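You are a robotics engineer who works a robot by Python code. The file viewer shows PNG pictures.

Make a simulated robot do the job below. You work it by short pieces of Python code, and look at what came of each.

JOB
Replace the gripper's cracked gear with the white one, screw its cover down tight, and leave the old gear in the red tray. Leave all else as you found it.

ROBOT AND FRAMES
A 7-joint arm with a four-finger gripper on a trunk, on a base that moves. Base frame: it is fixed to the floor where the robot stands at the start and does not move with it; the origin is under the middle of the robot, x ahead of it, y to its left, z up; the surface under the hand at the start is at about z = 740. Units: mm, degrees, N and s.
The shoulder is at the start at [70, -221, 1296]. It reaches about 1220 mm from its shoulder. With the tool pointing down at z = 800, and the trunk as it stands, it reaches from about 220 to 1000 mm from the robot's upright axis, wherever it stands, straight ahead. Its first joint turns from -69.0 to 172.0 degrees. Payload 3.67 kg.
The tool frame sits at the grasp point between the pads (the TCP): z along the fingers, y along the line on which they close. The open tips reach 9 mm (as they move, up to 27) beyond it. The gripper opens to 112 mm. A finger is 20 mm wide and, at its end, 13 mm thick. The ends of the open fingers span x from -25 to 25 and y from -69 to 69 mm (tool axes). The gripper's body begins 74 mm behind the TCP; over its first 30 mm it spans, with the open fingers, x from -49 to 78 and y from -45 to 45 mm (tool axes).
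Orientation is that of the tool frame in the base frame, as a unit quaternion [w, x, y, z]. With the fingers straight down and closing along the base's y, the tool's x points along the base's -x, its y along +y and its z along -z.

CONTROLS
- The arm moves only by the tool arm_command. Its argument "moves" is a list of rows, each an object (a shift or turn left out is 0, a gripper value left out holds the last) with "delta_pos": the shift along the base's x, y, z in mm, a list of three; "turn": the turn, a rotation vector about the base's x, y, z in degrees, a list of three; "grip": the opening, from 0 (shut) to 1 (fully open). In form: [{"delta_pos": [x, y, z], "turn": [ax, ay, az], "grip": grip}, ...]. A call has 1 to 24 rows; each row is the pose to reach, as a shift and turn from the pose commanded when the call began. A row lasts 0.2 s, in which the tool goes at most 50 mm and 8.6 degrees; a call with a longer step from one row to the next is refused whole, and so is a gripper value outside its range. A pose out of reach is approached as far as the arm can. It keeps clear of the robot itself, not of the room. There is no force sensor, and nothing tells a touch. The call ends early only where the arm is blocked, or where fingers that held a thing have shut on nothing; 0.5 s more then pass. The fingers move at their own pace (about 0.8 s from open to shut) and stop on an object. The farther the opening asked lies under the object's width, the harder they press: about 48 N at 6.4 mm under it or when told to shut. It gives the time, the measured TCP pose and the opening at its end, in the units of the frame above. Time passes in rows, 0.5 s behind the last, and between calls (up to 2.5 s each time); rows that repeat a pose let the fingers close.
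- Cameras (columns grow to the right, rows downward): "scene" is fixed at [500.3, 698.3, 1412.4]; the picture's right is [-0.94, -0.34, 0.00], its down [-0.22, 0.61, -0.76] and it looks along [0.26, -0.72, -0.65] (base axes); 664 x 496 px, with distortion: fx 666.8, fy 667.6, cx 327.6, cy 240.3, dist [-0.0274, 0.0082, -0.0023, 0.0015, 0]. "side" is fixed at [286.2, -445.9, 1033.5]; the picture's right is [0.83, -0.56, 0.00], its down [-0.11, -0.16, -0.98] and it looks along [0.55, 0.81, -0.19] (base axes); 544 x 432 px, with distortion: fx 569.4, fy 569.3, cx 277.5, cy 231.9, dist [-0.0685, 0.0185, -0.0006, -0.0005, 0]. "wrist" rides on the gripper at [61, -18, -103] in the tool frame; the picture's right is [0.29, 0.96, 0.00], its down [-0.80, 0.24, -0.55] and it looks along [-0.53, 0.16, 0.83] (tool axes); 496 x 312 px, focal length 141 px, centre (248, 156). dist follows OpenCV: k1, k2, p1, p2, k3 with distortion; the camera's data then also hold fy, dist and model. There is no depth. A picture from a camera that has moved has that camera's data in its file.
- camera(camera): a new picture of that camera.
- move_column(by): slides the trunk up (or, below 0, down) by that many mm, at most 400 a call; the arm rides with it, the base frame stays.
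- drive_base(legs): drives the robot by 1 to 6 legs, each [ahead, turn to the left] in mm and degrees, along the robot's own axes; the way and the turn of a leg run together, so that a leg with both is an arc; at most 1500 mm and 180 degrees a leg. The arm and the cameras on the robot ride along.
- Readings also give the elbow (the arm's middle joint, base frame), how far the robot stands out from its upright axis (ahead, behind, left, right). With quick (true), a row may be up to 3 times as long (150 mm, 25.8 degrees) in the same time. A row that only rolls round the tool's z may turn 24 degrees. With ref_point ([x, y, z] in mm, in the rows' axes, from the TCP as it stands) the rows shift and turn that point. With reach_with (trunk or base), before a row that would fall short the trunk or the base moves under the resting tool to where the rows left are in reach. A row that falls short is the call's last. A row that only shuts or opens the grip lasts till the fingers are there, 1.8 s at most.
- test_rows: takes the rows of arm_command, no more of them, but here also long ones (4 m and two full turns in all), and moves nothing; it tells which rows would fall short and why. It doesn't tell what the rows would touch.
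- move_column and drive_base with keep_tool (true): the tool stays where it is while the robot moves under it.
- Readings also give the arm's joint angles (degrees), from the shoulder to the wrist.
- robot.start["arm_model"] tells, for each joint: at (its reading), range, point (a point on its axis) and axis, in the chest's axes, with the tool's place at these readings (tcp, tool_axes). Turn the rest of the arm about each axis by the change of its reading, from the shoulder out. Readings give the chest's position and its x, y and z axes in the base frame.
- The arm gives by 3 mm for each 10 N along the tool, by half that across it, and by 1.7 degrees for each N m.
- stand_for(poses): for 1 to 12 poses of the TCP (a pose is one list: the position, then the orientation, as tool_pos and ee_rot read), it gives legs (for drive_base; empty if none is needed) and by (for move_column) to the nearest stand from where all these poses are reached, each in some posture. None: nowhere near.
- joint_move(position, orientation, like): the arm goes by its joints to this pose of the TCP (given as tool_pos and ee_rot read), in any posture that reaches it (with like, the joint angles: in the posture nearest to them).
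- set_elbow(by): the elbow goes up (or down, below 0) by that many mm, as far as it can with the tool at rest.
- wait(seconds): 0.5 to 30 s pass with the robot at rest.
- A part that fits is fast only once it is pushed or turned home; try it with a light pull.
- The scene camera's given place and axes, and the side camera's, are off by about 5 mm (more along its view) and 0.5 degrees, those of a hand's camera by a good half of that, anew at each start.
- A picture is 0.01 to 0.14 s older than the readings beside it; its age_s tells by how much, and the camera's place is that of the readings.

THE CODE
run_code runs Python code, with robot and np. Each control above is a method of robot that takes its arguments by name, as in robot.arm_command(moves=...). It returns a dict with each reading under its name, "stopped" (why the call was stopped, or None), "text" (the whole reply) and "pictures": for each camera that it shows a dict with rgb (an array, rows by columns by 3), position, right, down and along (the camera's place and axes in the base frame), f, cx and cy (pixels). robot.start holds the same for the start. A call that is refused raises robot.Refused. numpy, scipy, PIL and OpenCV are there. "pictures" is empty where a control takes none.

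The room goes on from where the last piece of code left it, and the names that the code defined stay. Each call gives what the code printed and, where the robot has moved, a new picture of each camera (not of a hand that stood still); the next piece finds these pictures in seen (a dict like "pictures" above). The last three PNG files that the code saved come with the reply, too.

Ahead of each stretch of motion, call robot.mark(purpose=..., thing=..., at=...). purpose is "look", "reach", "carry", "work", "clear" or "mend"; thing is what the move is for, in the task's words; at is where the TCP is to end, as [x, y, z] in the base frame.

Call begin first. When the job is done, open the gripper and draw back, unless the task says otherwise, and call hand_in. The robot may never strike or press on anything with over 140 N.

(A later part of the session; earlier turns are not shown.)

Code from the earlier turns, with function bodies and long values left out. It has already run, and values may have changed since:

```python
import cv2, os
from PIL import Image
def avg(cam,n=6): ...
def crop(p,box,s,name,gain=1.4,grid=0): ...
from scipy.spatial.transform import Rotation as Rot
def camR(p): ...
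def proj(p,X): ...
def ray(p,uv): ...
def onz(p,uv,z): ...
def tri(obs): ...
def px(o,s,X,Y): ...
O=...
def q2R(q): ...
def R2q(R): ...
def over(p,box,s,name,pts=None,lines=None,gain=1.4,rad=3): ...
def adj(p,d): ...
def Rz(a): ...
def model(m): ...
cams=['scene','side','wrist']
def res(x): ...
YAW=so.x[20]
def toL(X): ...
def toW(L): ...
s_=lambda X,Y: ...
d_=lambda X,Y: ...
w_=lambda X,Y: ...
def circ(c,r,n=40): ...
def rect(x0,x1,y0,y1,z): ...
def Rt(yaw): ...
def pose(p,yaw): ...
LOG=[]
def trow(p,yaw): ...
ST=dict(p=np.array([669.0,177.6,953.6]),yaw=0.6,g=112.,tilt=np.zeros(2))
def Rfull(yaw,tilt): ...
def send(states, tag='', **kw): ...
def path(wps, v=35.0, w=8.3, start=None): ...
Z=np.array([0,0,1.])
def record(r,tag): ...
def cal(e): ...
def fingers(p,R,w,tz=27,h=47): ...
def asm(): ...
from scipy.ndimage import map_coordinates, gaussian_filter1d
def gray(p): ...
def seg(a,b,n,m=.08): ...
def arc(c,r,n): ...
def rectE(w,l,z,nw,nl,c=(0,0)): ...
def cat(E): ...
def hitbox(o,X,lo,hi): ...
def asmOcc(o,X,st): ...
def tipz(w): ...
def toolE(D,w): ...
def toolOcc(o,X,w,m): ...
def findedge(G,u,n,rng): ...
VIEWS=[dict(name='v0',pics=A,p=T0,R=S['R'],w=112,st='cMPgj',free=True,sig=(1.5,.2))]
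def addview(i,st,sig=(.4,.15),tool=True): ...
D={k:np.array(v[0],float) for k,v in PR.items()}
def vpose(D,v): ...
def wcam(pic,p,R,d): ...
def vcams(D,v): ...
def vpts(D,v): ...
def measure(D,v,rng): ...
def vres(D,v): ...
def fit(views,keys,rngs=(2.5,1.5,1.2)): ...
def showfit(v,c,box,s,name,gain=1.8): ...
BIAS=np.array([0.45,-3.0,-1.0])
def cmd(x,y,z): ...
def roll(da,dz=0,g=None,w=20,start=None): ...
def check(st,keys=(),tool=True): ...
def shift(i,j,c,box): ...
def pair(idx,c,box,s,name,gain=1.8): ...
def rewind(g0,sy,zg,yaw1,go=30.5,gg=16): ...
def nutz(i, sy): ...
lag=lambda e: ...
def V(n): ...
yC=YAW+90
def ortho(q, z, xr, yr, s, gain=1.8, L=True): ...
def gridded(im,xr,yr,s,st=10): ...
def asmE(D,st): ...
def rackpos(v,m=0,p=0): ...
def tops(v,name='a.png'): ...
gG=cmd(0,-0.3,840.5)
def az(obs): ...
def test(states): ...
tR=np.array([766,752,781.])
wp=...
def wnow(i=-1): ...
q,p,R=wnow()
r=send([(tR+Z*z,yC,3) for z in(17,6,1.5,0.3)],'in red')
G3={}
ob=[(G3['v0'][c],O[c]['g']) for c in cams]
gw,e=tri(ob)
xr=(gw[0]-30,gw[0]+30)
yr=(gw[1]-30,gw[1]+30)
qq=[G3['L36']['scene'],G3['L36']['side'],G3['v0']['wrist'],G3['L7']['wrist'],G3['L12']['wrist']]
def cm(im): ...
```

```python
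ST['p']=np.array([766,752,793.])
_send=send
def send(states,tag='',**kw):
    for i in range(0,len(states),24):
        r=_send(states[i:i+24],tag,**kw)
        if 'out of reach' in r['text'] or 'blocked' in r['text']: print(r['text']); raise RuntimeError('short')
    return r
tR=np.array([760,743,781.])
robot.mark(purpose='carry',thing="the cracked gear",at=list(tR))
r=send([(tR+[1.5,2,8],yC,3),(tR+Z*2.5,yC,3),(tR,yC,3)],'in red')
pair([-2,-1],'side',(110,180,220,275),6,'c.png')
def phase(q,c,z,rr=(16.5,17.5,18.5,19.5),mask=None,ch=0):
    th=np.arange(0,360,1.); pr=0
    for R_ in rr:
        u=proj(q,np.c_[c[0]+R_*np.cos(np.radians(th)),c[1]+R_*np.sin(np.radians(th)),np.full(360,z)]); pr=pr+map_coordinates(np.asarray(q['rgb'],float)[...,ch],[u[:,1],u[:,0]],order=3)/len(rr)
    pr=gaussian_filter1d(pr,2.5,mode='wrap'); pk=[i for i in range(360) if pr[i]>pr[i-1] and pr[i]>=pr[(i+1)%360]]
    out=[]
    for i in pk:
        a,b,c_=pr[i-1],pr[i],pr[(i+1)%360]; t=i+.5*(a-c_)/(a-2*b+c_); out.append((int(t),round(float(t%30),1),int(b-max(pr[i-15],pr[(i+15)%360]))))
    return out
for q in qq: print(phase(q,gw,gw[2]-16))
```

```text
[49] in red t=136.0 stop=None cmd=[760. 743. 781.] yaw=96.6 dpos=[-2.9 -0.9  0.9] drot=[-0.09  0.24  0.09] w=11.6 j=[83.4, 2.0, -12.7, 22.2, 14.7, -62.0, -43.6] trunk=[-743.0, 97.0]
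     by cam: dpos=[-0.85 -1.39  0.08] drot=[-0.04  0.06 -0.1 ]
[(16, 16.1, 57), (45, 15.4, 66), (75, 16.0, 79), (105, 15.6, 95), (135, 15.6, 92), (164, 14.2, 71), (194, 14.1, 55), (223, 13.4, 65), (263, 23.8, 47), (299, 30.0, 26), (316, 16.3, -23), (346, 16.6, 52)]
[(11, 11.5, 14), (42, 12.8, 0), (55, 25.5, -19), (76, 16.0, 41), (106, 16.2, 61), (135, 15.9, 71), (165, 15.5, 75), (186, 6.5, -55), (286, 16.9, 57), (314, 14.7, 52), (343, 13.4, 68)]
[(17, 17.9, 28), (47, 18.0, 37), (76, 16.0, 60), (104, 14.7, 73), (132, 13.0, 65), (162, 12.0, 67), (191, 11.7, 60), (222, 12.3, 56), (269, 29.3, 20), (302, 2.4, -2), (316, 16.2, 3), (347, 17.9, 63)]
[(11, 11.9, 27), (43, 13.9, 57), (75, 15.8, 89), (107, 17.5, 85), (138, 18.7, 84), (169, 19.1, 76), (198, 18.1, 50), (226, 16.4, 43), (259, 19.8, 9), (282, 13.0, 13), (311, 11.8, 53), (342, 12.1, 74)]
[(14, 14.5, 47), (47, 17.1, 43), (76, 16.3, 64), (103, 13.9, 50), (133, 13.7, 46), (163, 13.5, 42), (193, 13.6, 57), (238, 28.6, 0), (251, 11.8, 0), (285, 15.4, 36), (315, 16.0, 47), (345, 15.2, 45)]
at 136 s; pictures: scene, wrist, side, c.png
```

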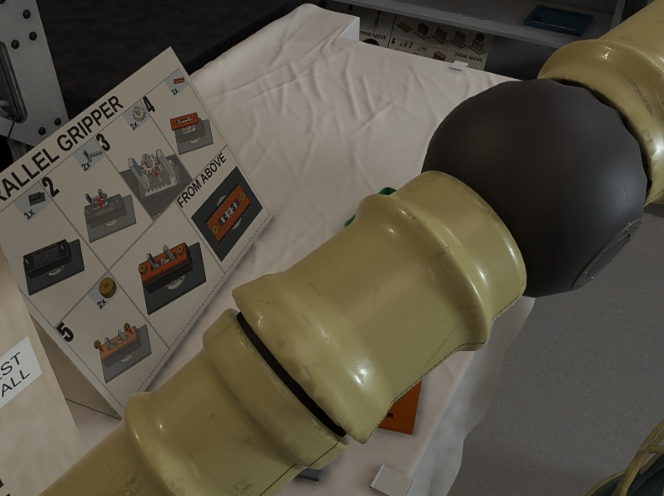

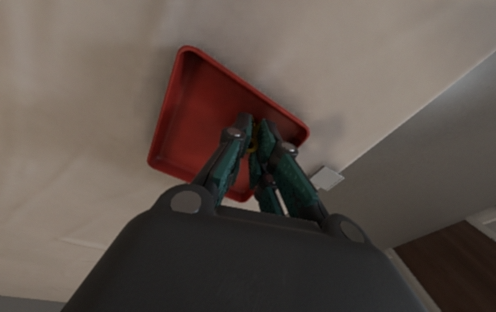

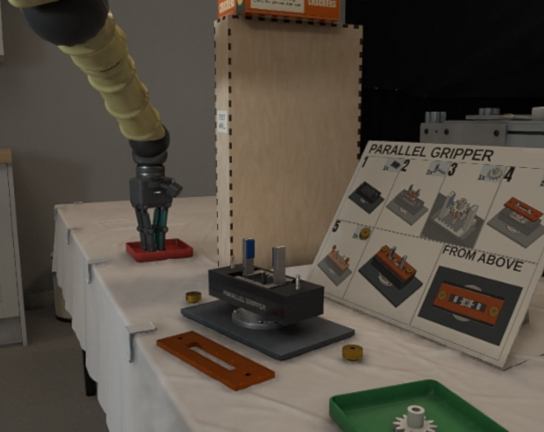

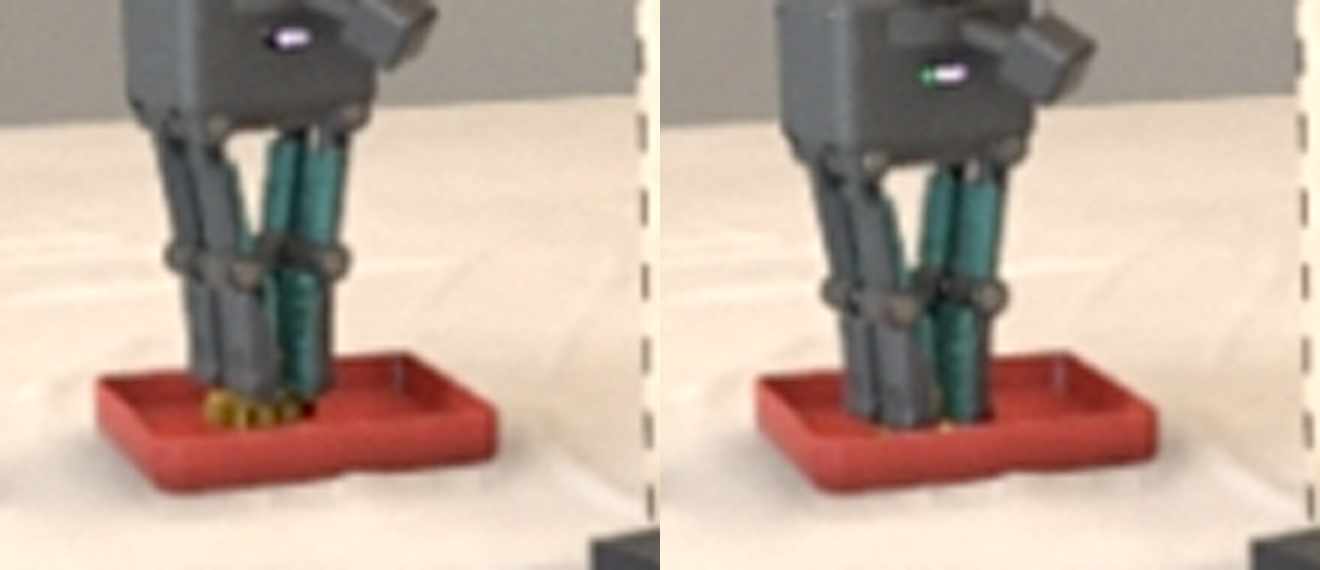

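```python
robot.mark(purpose='clear',thing="the cracked gear",at=list(tR+Z*25))
r=send([(tR,yC,26),(tR+Z*22,yC,26)],'release gear'); iRed=len(LOG)-1
yG=yC-0.65
gW=np.r_[gw[:2],gw[2]+14.6]-BIAS+[0.6,0,0.3]
robot.mark(purpose='reach',thing="the white gear",at=list(gW))
wp=[(tR+[-12,-18,75],yC,26),(np.array([715,640,900.]),yC,26),(np.array([680,480,920.]),yC,26),(np.array([665,230,925.]),yC,26),(np.array([672,0,900.]),yG,26),(gW+[-1,8,65],yG,26),(gW+Z*22,yG,26)]
pl=path(wp,v=46); print(len(pl),test(wp+[(gW,yG)]))
r=send(pl,'over white'); v=check('')
Q=vcams(D,v); p,R=vpose(D,v); print('tool',p,'gear',gw)
pair([iRed],'wrist',(130,20,340,220),4,'a.png')
Ls=[circ(gw,8),circ(gw-Z*16,21)]+fingers(p,R,LOG[-1]['w'])
over(Q['wrist'],(200,80,310,200),8,'b.png',lines=Ls,gain=1.6); over(Q['side'],(360,320,470,432),8,'c.png',lines=Ls,gain=1.8)
```

```text
[50] release gear t=137.1 stop=None cmd=[760. 743. 803.] yaw=96.6 dpos=[-2.8 -1.1 -0.4] drot=[-0.09  0.24  0.09] w=25.3 j=[87.1, 1.5, -12.4, 27.6, 14.7, -60.3, -44.3] trunk=[-743.0, 97.0]
     by cam: dpos=[-2.26 -2.28 -1.31] drot=[ 0.03  0.15 -0.06]
23 every row is in reach
[51] over white t=142.3 stop=None cmd=[ 681.07 -105.77  802.13] yaw=95.9 dpos=[ 0.23  1.57 -0.63] drot=[-0.17  0.15  0.26] w=25.3 j=[142.7, 54.3, -48.0, 124.5, -6.6, 6.9, -96.1] trunk=[-743.0, 97.0]
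     by cam: dpos=[ 1.87  2.   -1.48] drot=[-0.13 -0.05  0.16]
tool in L [ -81.09 -332.07  799.66] dev [ 0.22 -0.22  0.07 -0.   -0.03  0.03] cost/n 0.06 {}
tool [ 682.39 -108.96  799.66] gear [ 680.92 -108.77  764.23]
at 142 s; pictures: scene, wrist, side, a.png, b.png, c.png
```

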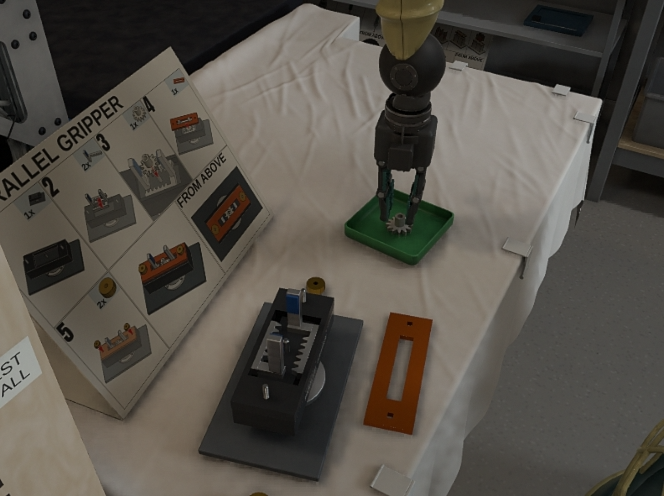

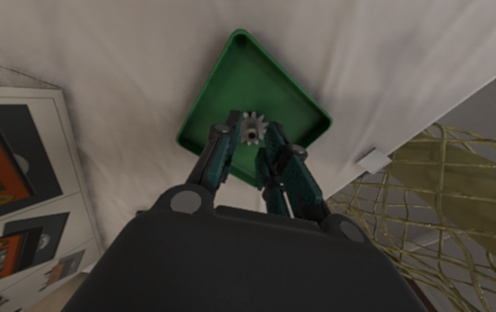

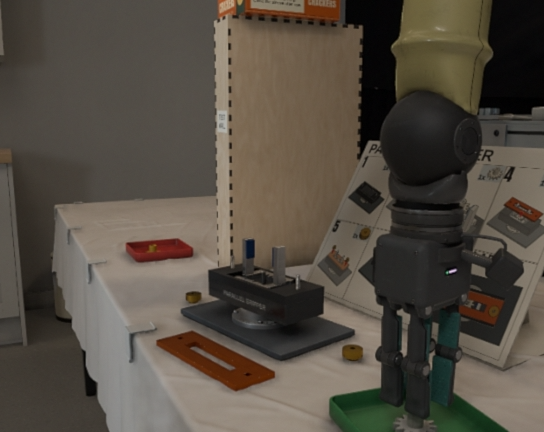

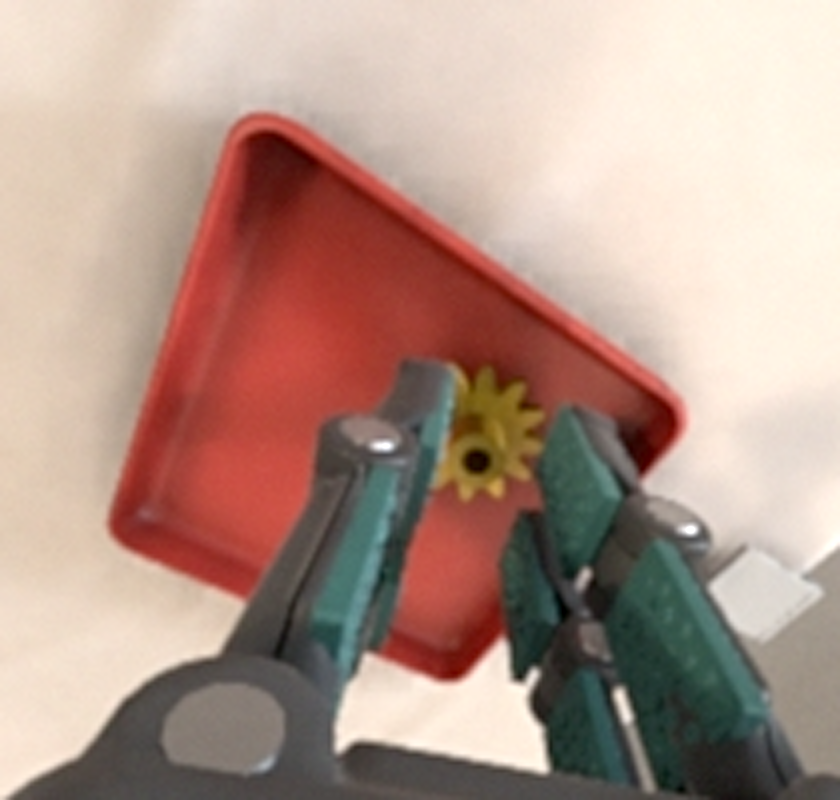

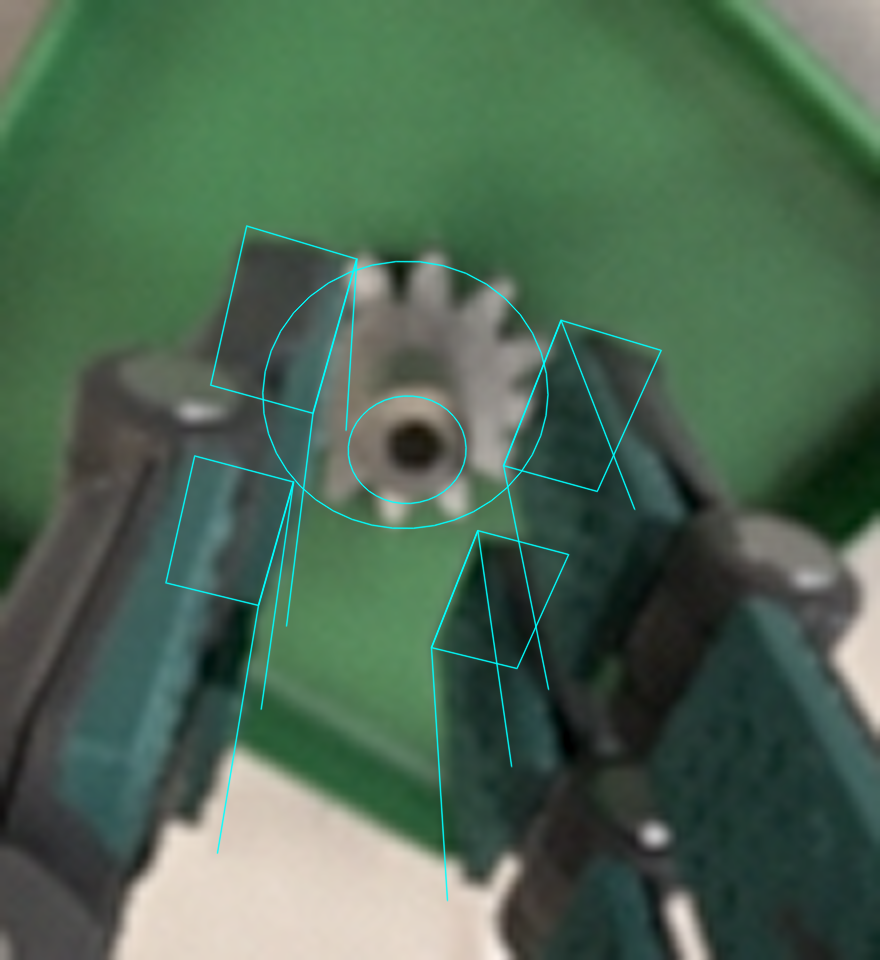

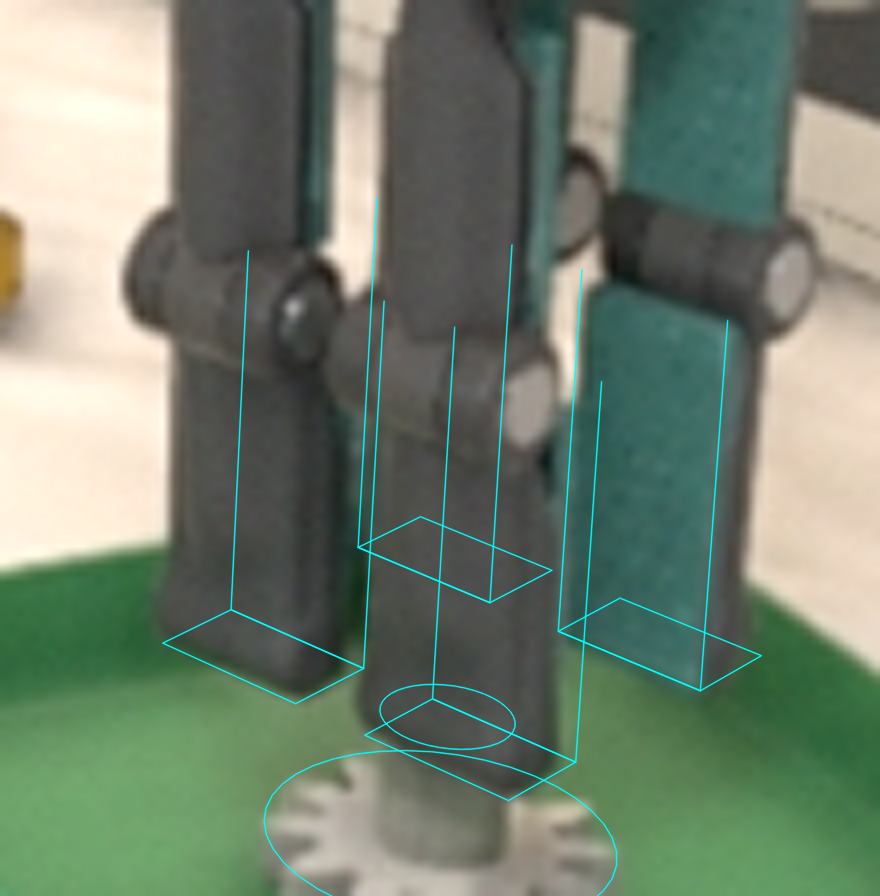

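```python
g2=onz(Q['wrist'],px((200,80),8,414,446),gw[2]); print(g2)
tgt=np.r_[(0.7*g2+0.3*gw)[:2],gw[2]+14.4]; gW=ST['p']+(tgt-p); print(gW)
r=send([(gW+Z*13,yG,24),(gW+Z*3,yG,22),(gW,yG,22)],'at white')
r=send([(gW,yG,3)],'grasp white'); v=check(''); Q=vcams(D,v); p,R=vpose(D,v); print('tool',p)
pair([51,-2,-1],'side',(380,385,450,432),7,'c.png'); pair([51,-2,-1],'scene',(375,200,425,250),9,'a.png'); pair([-2,-1,46],'wrist',(230,110,280,170),9,'b.png',2.2)
for c in cams: print(c,phase(Q[c],gw,gw[2]-16))
```

```text
[ 680.29 -109.81  764.23]
[ 679.17 -106.31  781.1 ]
[52] at white t=143.4 stop=None cmd=[ 679.17 -106.31  781.1 ] yaw=95.9 dpos=[-0.17 -0.49  0.4 ] drot=[-0.26  0.23 -0.23] w=21.6 j=[139.8, 56.2, -45.8, 123.2, -6.6, 8.1, -95.8] trunk=[-743.0, 97.0]
     by cam: dpos=[ 1.36  0.03 -0.17] drot=[-0.21  0.12 -0.41]
[53] grasp white t=143.9 stop=None cmd=[ 679.17 -106.31  781.1 ] yaw=95.9 dpos=[-0.57 -0.19 -0.9 ] drot=[-0.17  0.15 -0.23] w=11.5 j=[139.9, 56.3, -45.9, 123.2, -6.6, 8.1, -95.8] trunk=[-743.0, 97.0]
     by cam: dpos=[ 0.27 -1.68  0.64] drot=[-0.09  0.08 -0.35]
tool in L [ -83.47 -332.11  778.48] dev [-0.3  -0.01 -0.07  0.    0.   -0.  ] cost/n 0.056 {}
tool [ 680.03 -109.27  778.48]
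scene [(17, 17.1, 0), (39, 9.1, 1), (83, 23.7, 12), (104, 14.0, -4), (157, 7.5, -7), (191, 11.2, 11), (240, 0.6, 0), (267, 27.5, 4), (293, 23.8, 27), (313, 13.6, -21), (339, 9.2, 0)]
side [(15, 15.7, 1), (64, 4.9, 5), (107, 17.3, 4), (167, 17.6, 8), (183, 3.5, -8), (287, 17.4, 6), (318, 18.6, -1), (351, 21.2, -2)]
wrist [(5, 5.8, 6), (23, 23.1, -6), (30, 0.4, 0), (41, 11.9, 0), (66, 6.4, 3), (116, 26.0, 6), (153, 3.2, -9), (211, 1.5, 0), (222, 12.9, 0), (263, 23.5, -6), (290, 20.0, 9)]
at 144 s; pictures: scene, wrist, side, c.png, a.png, b.png
```

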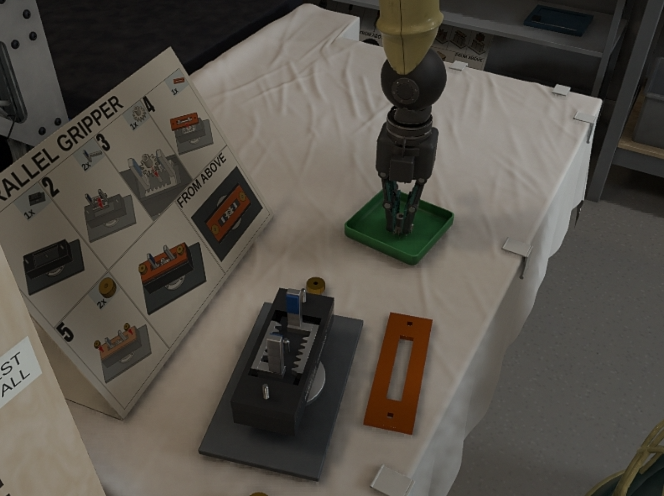

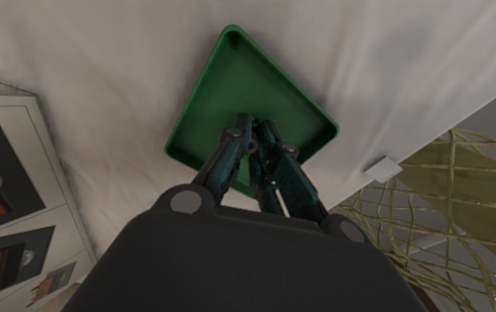

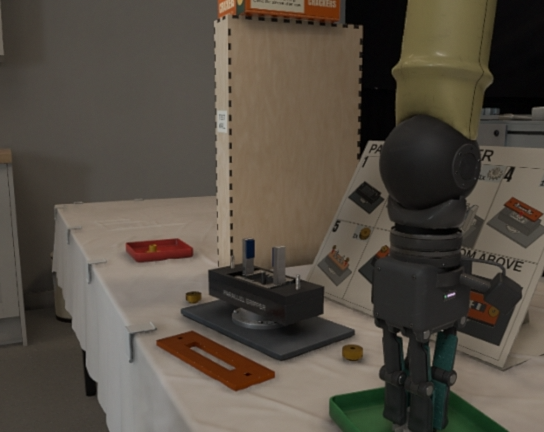

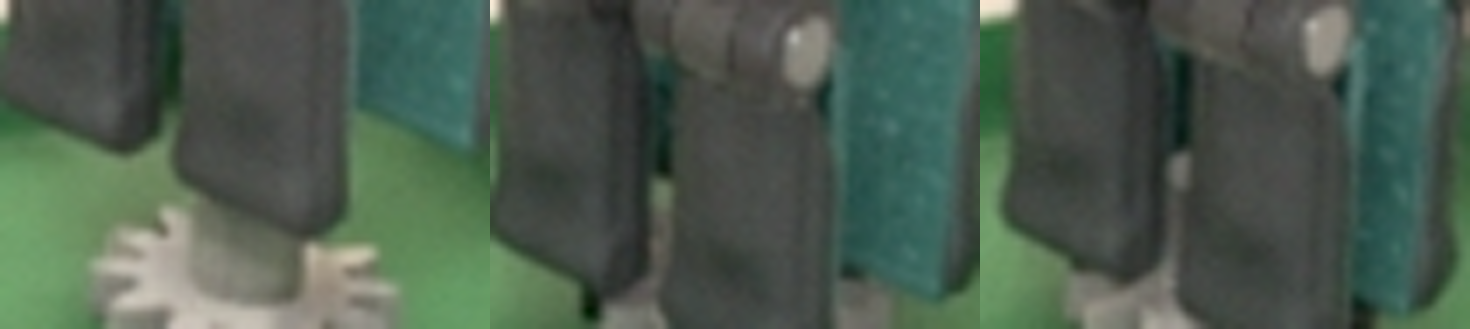

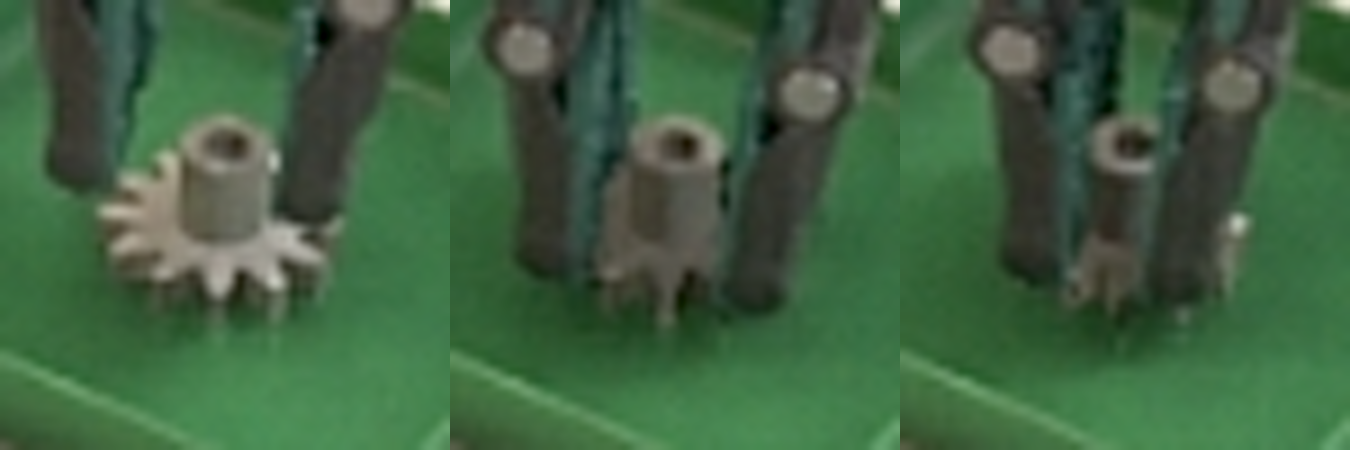

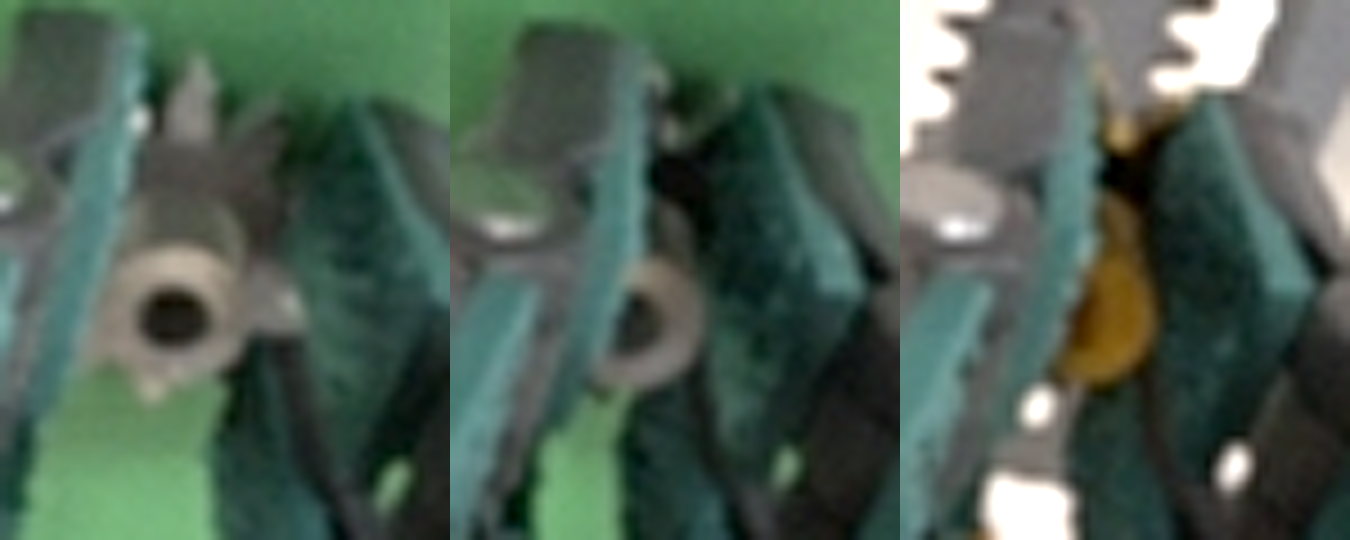

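```python
robot.mark(purpose='carry',thing="the white gear",at=list(gG))
wp=[(gW+Z*35,yG,3),(gW+[6,40,110],yG,3),(np.array([706,100,922.]),yC,3),(gG+Z*76,yC,3)]
r=send(path(wp,v=38),'over pin'); v=check(''); print(rackpos(v,-3.2,3.2))
print('hand side',shift(46,-1,'side',(228,100,320,160)),'scene',shift(46,-1,'scene',(228,160,325,250)))
print('tips side',shift(46,-1,'side',(236,185,292,222)))
Image.fromarray(np.vstack([crop(LOG[i]['pics']['side'],(238,212,288,242),16,None,2.0) for i in(46,-1)])).save('a.png')
pair([46,-1],'scene',(255,285,310,345),11,'b.png',2.6); pair([46,-1],'wrist',(230,100,280,170),11,'c.png',2.2)
```

```text
[54] over pin t=147.0 stop=None cmd=[724.63 232.9  917.5 ] yaw=96.6 dpos=[-4.33  0.5  -0.4 ] drot=[-0.34  0.31  0.18] w=11.5 j=[133.2, 21.9, -21.7, 116.5, 7.9, -13.4, -74.2] trunk=[-743.0, 97.0]
     by cam: dpos=[-3.24  0.56 -0.77] drot=[-0.16  0.21  0.  ]
tool in L [ -2.85  -0.16 915.5 ] dev [-2.48 -0.21  0.13  0.13  0.38 -0.07] cost/n 0.073 {}
{'M-': -3.7, 'P-': 3.05, 'M+': -3.25, 'P+': 3.55}
hand side (array([-1.42,  2.68], dtype=float32), 0.955) scene (array([4.47, 3.26], dtype=float32), 0.93)
tips side (array([-1.76,  2.94], dtype=float32), 0.995)
at 147 s; pictures: scene, wrist, side, a.png, b.png, c.png
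```

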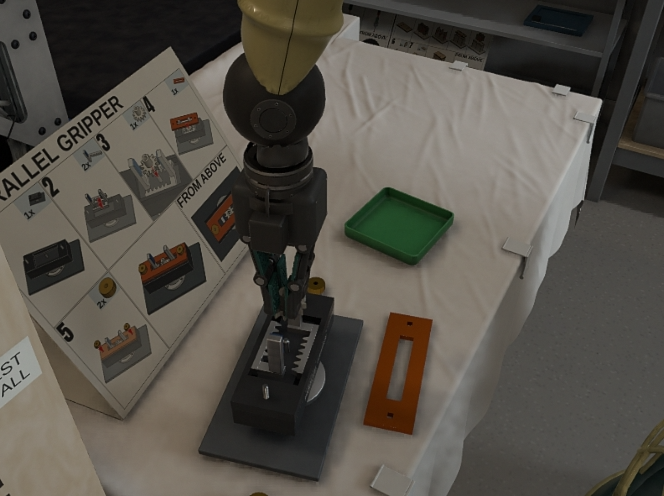

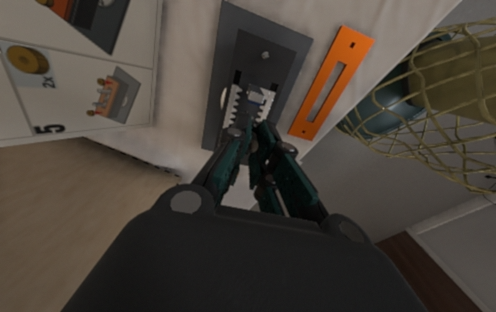

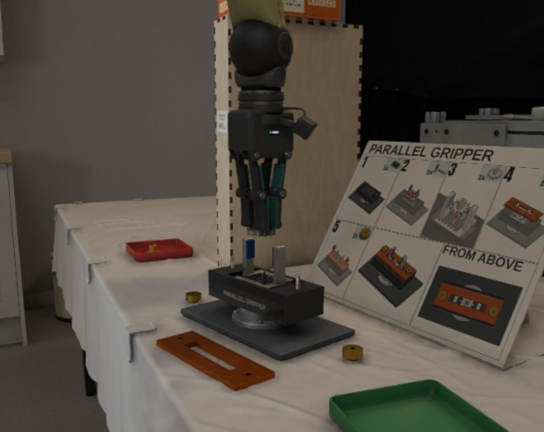

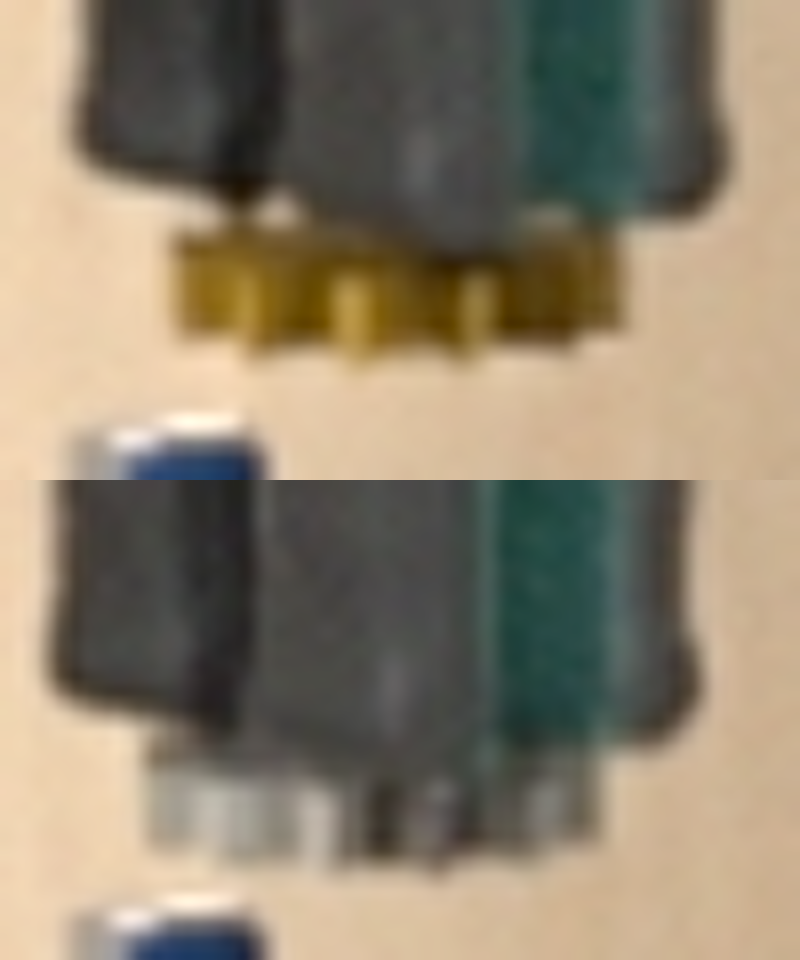

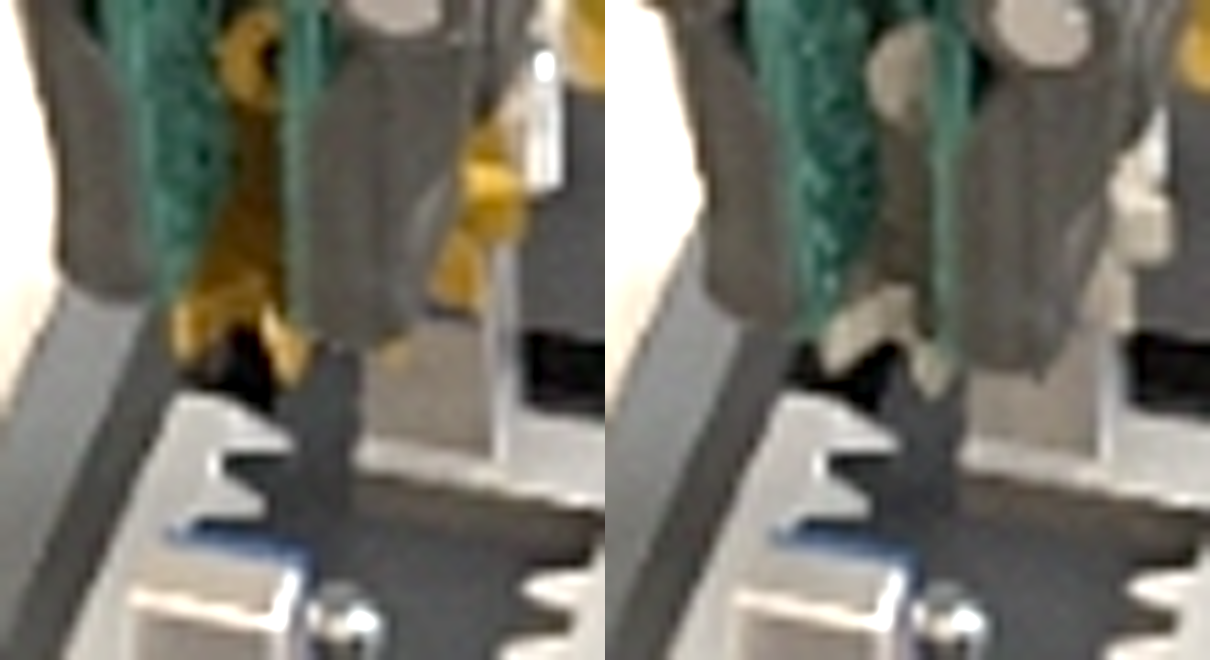

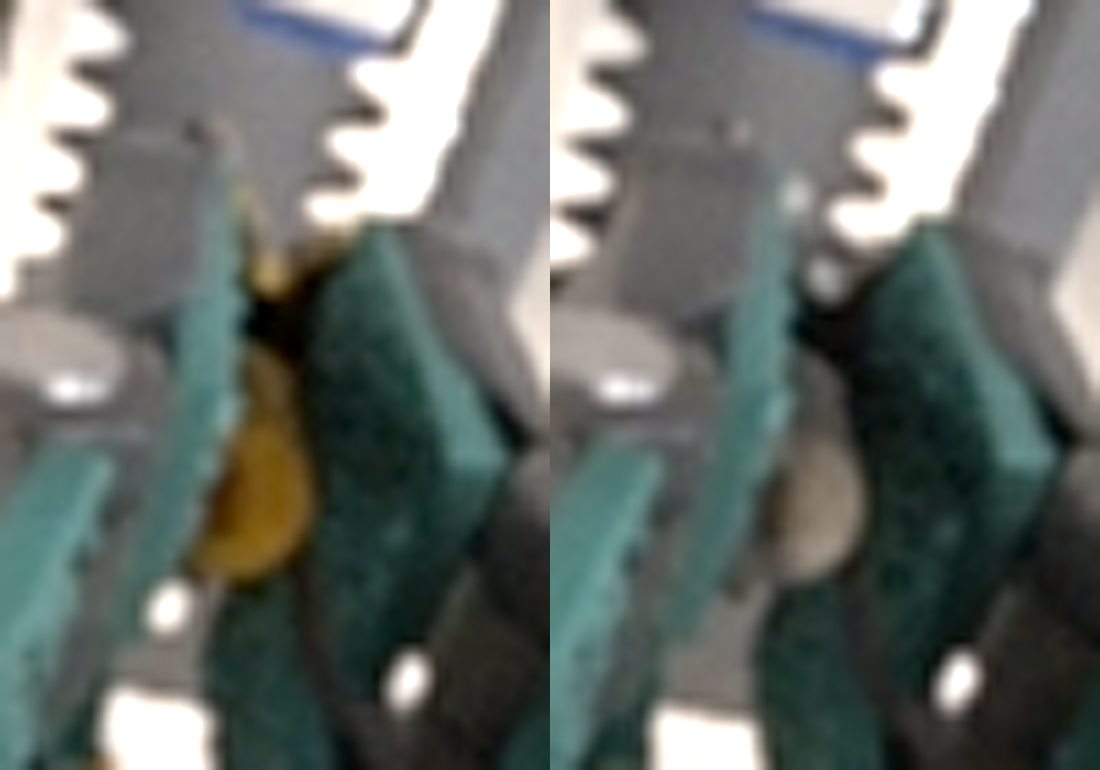

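```python
def check(st,keys=(),tool=True):
    e=LOG[-1]; addview(len(LOG)-1,st,sig=(1.5,.2),tool=tool); v=VIEWS[-1]; v['p']=(e['pos']+e['pw'])/2+[.35,0,0]
    old={k:D[k].copy() for k in keys}; s=fit([v],keys,(2.5,2,1.5,1.2))
    p,R=vpose(D,v); print('tool in L',toL(p),'rot',Rot.from_matrix(R@Rt(e['yaw']).T).as_rotvec(degrees=True),'p-cmd',p-e['cp'],'cost/n',round(s.cost/len(s.fun),3),{k:np.round(D[k],2).tolist() for k in keys}); D.update(old); return v
D.pop('L54'); v=check('')
def tshift(i,j,bs,bc,X):
    # 3D shift of a patch at X between two logs, from both fixed cameras
    J=[];d=[]
    for c,b in(('side',bs),('scene',bc)):
        q=adj(LOG[i]['pics'][c],D[c]); u0=proj(q,X)[0]; J.append((proj(q,X+np.eye(3))-u0).T); s_,cc=shift(i,j,c,b); d+=list(s_)
    return np.linalg.lstsq(np.vstack(J),np.array(d),rcond=None)[0]
dd=tshift(46,54,(236,185,292,222),(256,262,304,312),toW((0,0,915))); print('vs 46 in L',dd@Rz(YAW), toL(vpose(D,V(46))[0]+dd))
p=(vpose(D,v)[0]+vpose(D,V(46))[0]+dd)/2
h=ST['p']+toW((0,0,863))-p; yI=yC+1.3
r=send([(np.r_[h[:2],ST['p'][2]-6],yI,3),(h+Z*30,yI,3),(h+Z*14,yI,3),(h+Z*4,yI,3),(h,yI,3)],'above pin'); v=check(''); print(rackpos(v,-3.2,3.2))
showfit(v,'side',(225,215,305,295),11,'a.png',2); tops(v,'b.png')
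```

```text
tool in L [ -3.63  -0.17 915.2 ] rot [-0.06  0.18  0.18] p-cmd [-3.17 -3.28 -2.3 ] cost/n 0.052 {}
vs 46 in L [-3.88 -0.97 -3.65] [ -3.64  -0.17 912.88]
[55] above pin t=148.3 stop=None cmd=[728.22 233.48 866.46] yaw=97.9 dpos=[-2.02 -1.48 -1.36] drot=[-0.18  0.31 -0.15] w=11.5 j=[127.6, 24.6, -19.3, 113.5, 6.8, -10.5, -74.6] trunk=[-743.0, 97.0]
     by cam: dpos=[-0.3  -0.3  -0.71] drot=[-0.19  0.09 -0.35]
tool in L [  3.14  -1.27 864.12] rot [-0.03  0.14 -0.15] p-cmd [ 0.09 -4.19 -2.34] cost/n 0.054 {}
{'M-': -3.65, 'P-': 3.25, 'M+': -3.2, 'P+': 3.6}
at 148 s; pictures: scene, wrist, side, a.png, b.png
```

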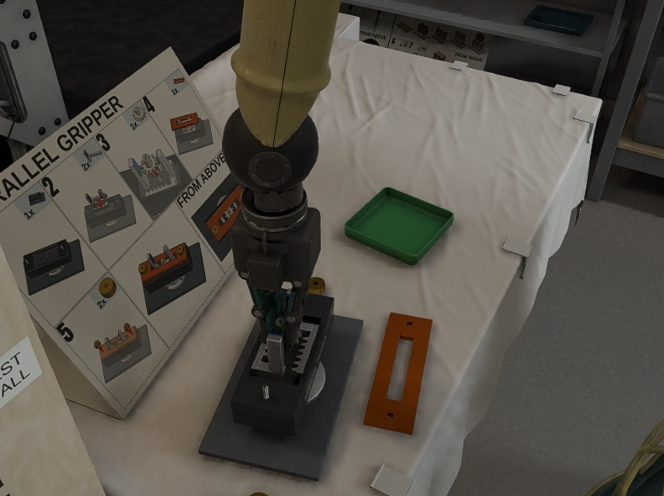

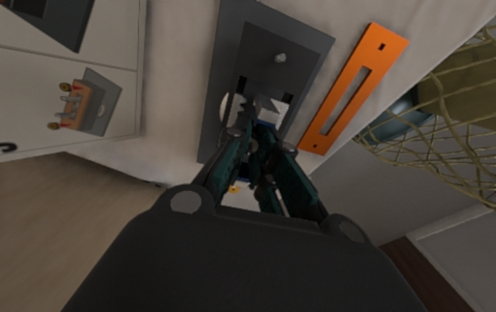

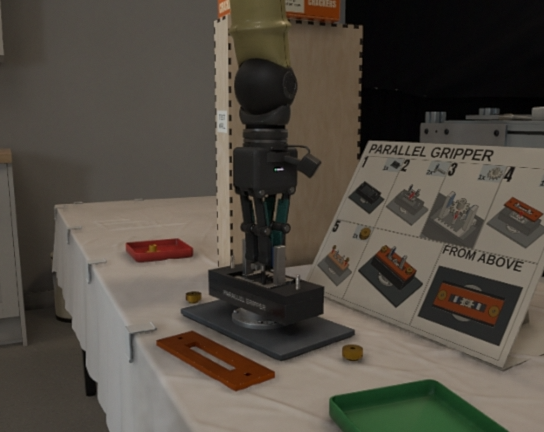

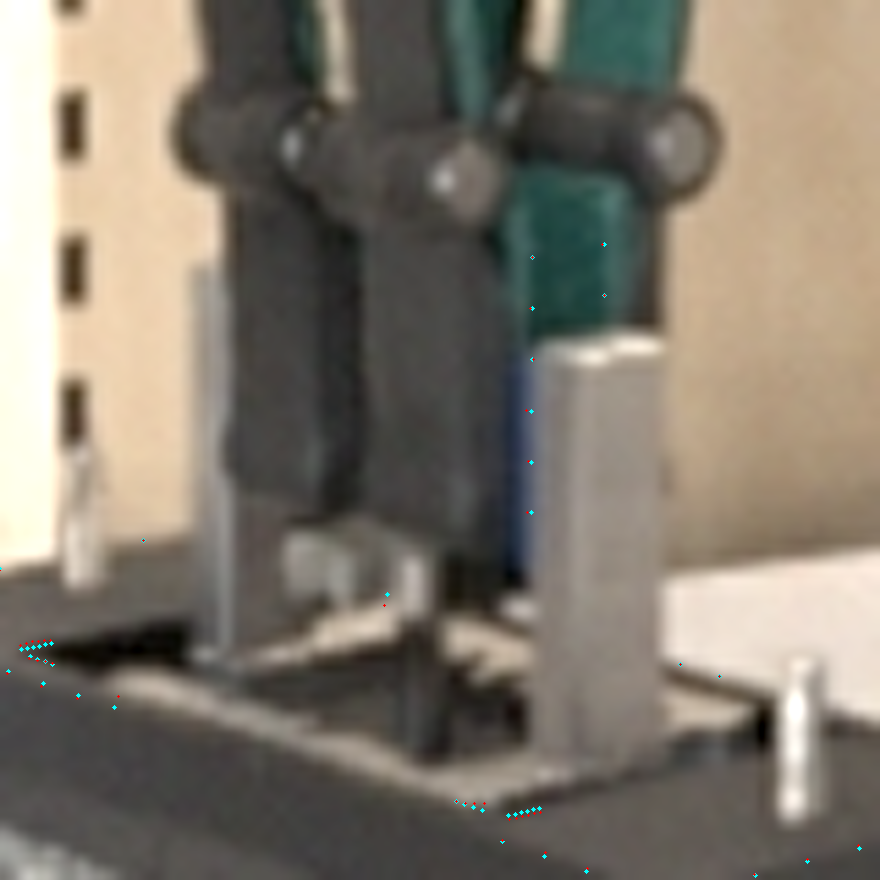

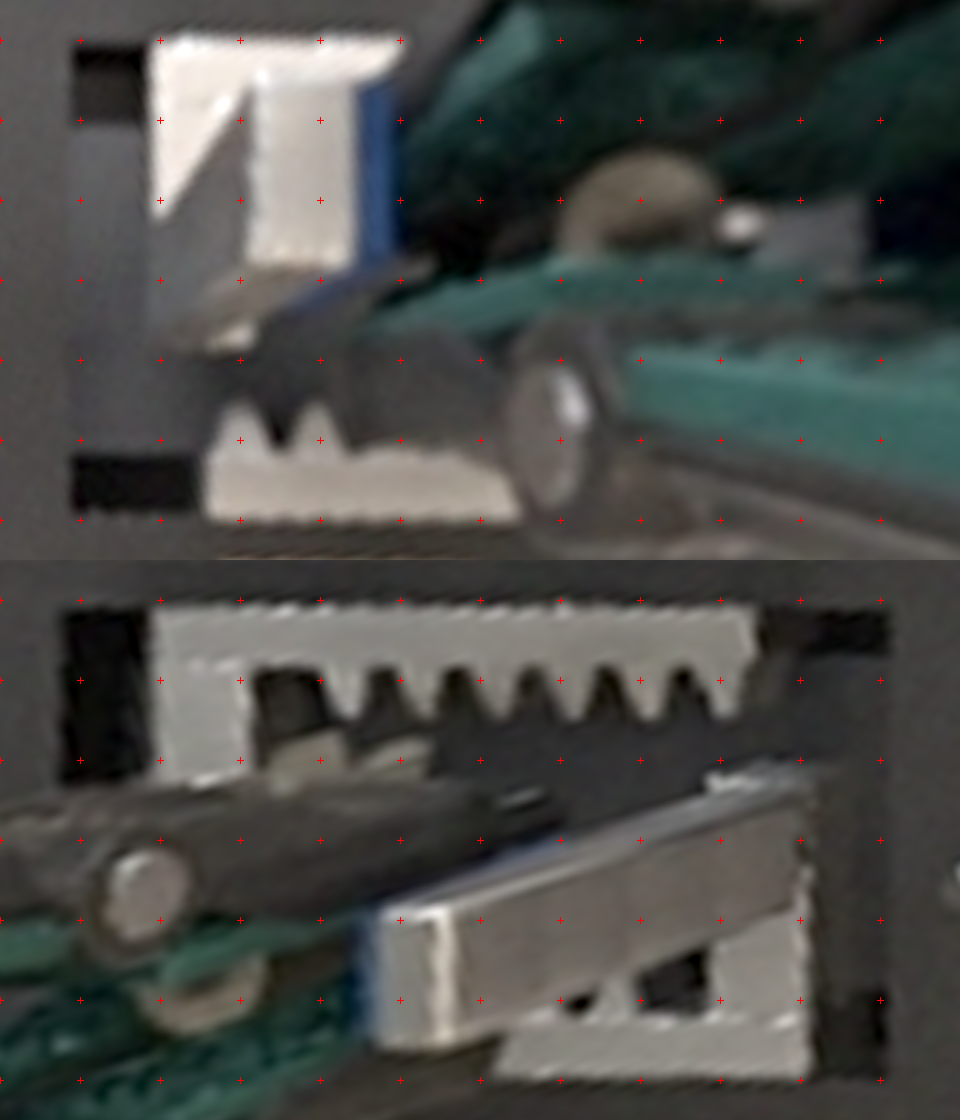

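```python
def nudge(dx,dy,dz=0,dyaw=0,tag='nudge',n=2):
    p0,y0=ST['p'],ST['yaw']; d=Rz(YAW)@np.array([dx,dy,dz],float)
    return send([(p0+d*f,y0+dyaw*f,ST['g']) for f in ([.65,1] if n==2 else np.arange(1,n+1)/n)],tag)
r=nudge(-3.1,1.2,-1); v=check('')
dd=tshift(54,55,(234,188,290,225),(258,262,304,305),toW((0,0,915))); print(dd)
def tshift2(i,j,X,guess,bs,bc):
    # patches of log i are warped by the guessed 3D shift, then refined
    J=[];d=[]
    for c,b in(('side',bs),('scene',bc)):
        q=adj(LOG[i]['pics'][c],D[c]); u0=proj(q,X)[0]; u1=proj(q,X+guess)[0]; J.append((proj(q,X+guess+np.eye(3))-u1).T)
        a=gray(LOG[i]['pics'][c]).astype(np.float32); bb=gray(LOG[j]['pics'][c]).astype(np.float32); x0,y0,x1,y1=b
        M=np.array([[1,0,x0+u1[0]-u0[0]],[0,1,y0+u1[1]-u0[1]]],np.float32)
        cc,M=cv2.findTransformECC(a[y0:y1,x0:x1],bb,M,cv2.MOTION_AFFINE,(3,80,1e-6),None,1)
        d+=list(M@np.r_[u0-[x0,y0],1]-u1)
    return guess+np.linalg.lstsq(np.vstack(J),np.array(d),rcond=None)[0]
showfit(v,'side',(225,215,305,295),11,'a.png',2); showfit(v,'wrist',(180,0,360,210),5,'c.png',2.5)
```

```text
[56] nudge t=149.1 stop=None cmd=[725.   234.32 865.46] yaw=97.9 dpos=[-1.8   0.88 -0.66] drot=[-0.18  0.31 -0.15] w=11.5 j=[127.5, 24.3, -19.1, 113.8, 6.9, -10.2, -74.4] trunk=[-743.0, 97.0]
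     by cam: dpos=[ 0.83  0.9  -1.57] drot=[-0.15  0.09 -0.26]
tool in L [ -0.2    0.81 863.53] rot [-0.03  0.14 -0.13] p-cmd [-0.25 -3.34 -1.93] cost/n 0.054 {}
[ 14.18  -8.98 -19.93]
at 149 s; pictures: scene, wrist, side, a.png, c.png
```

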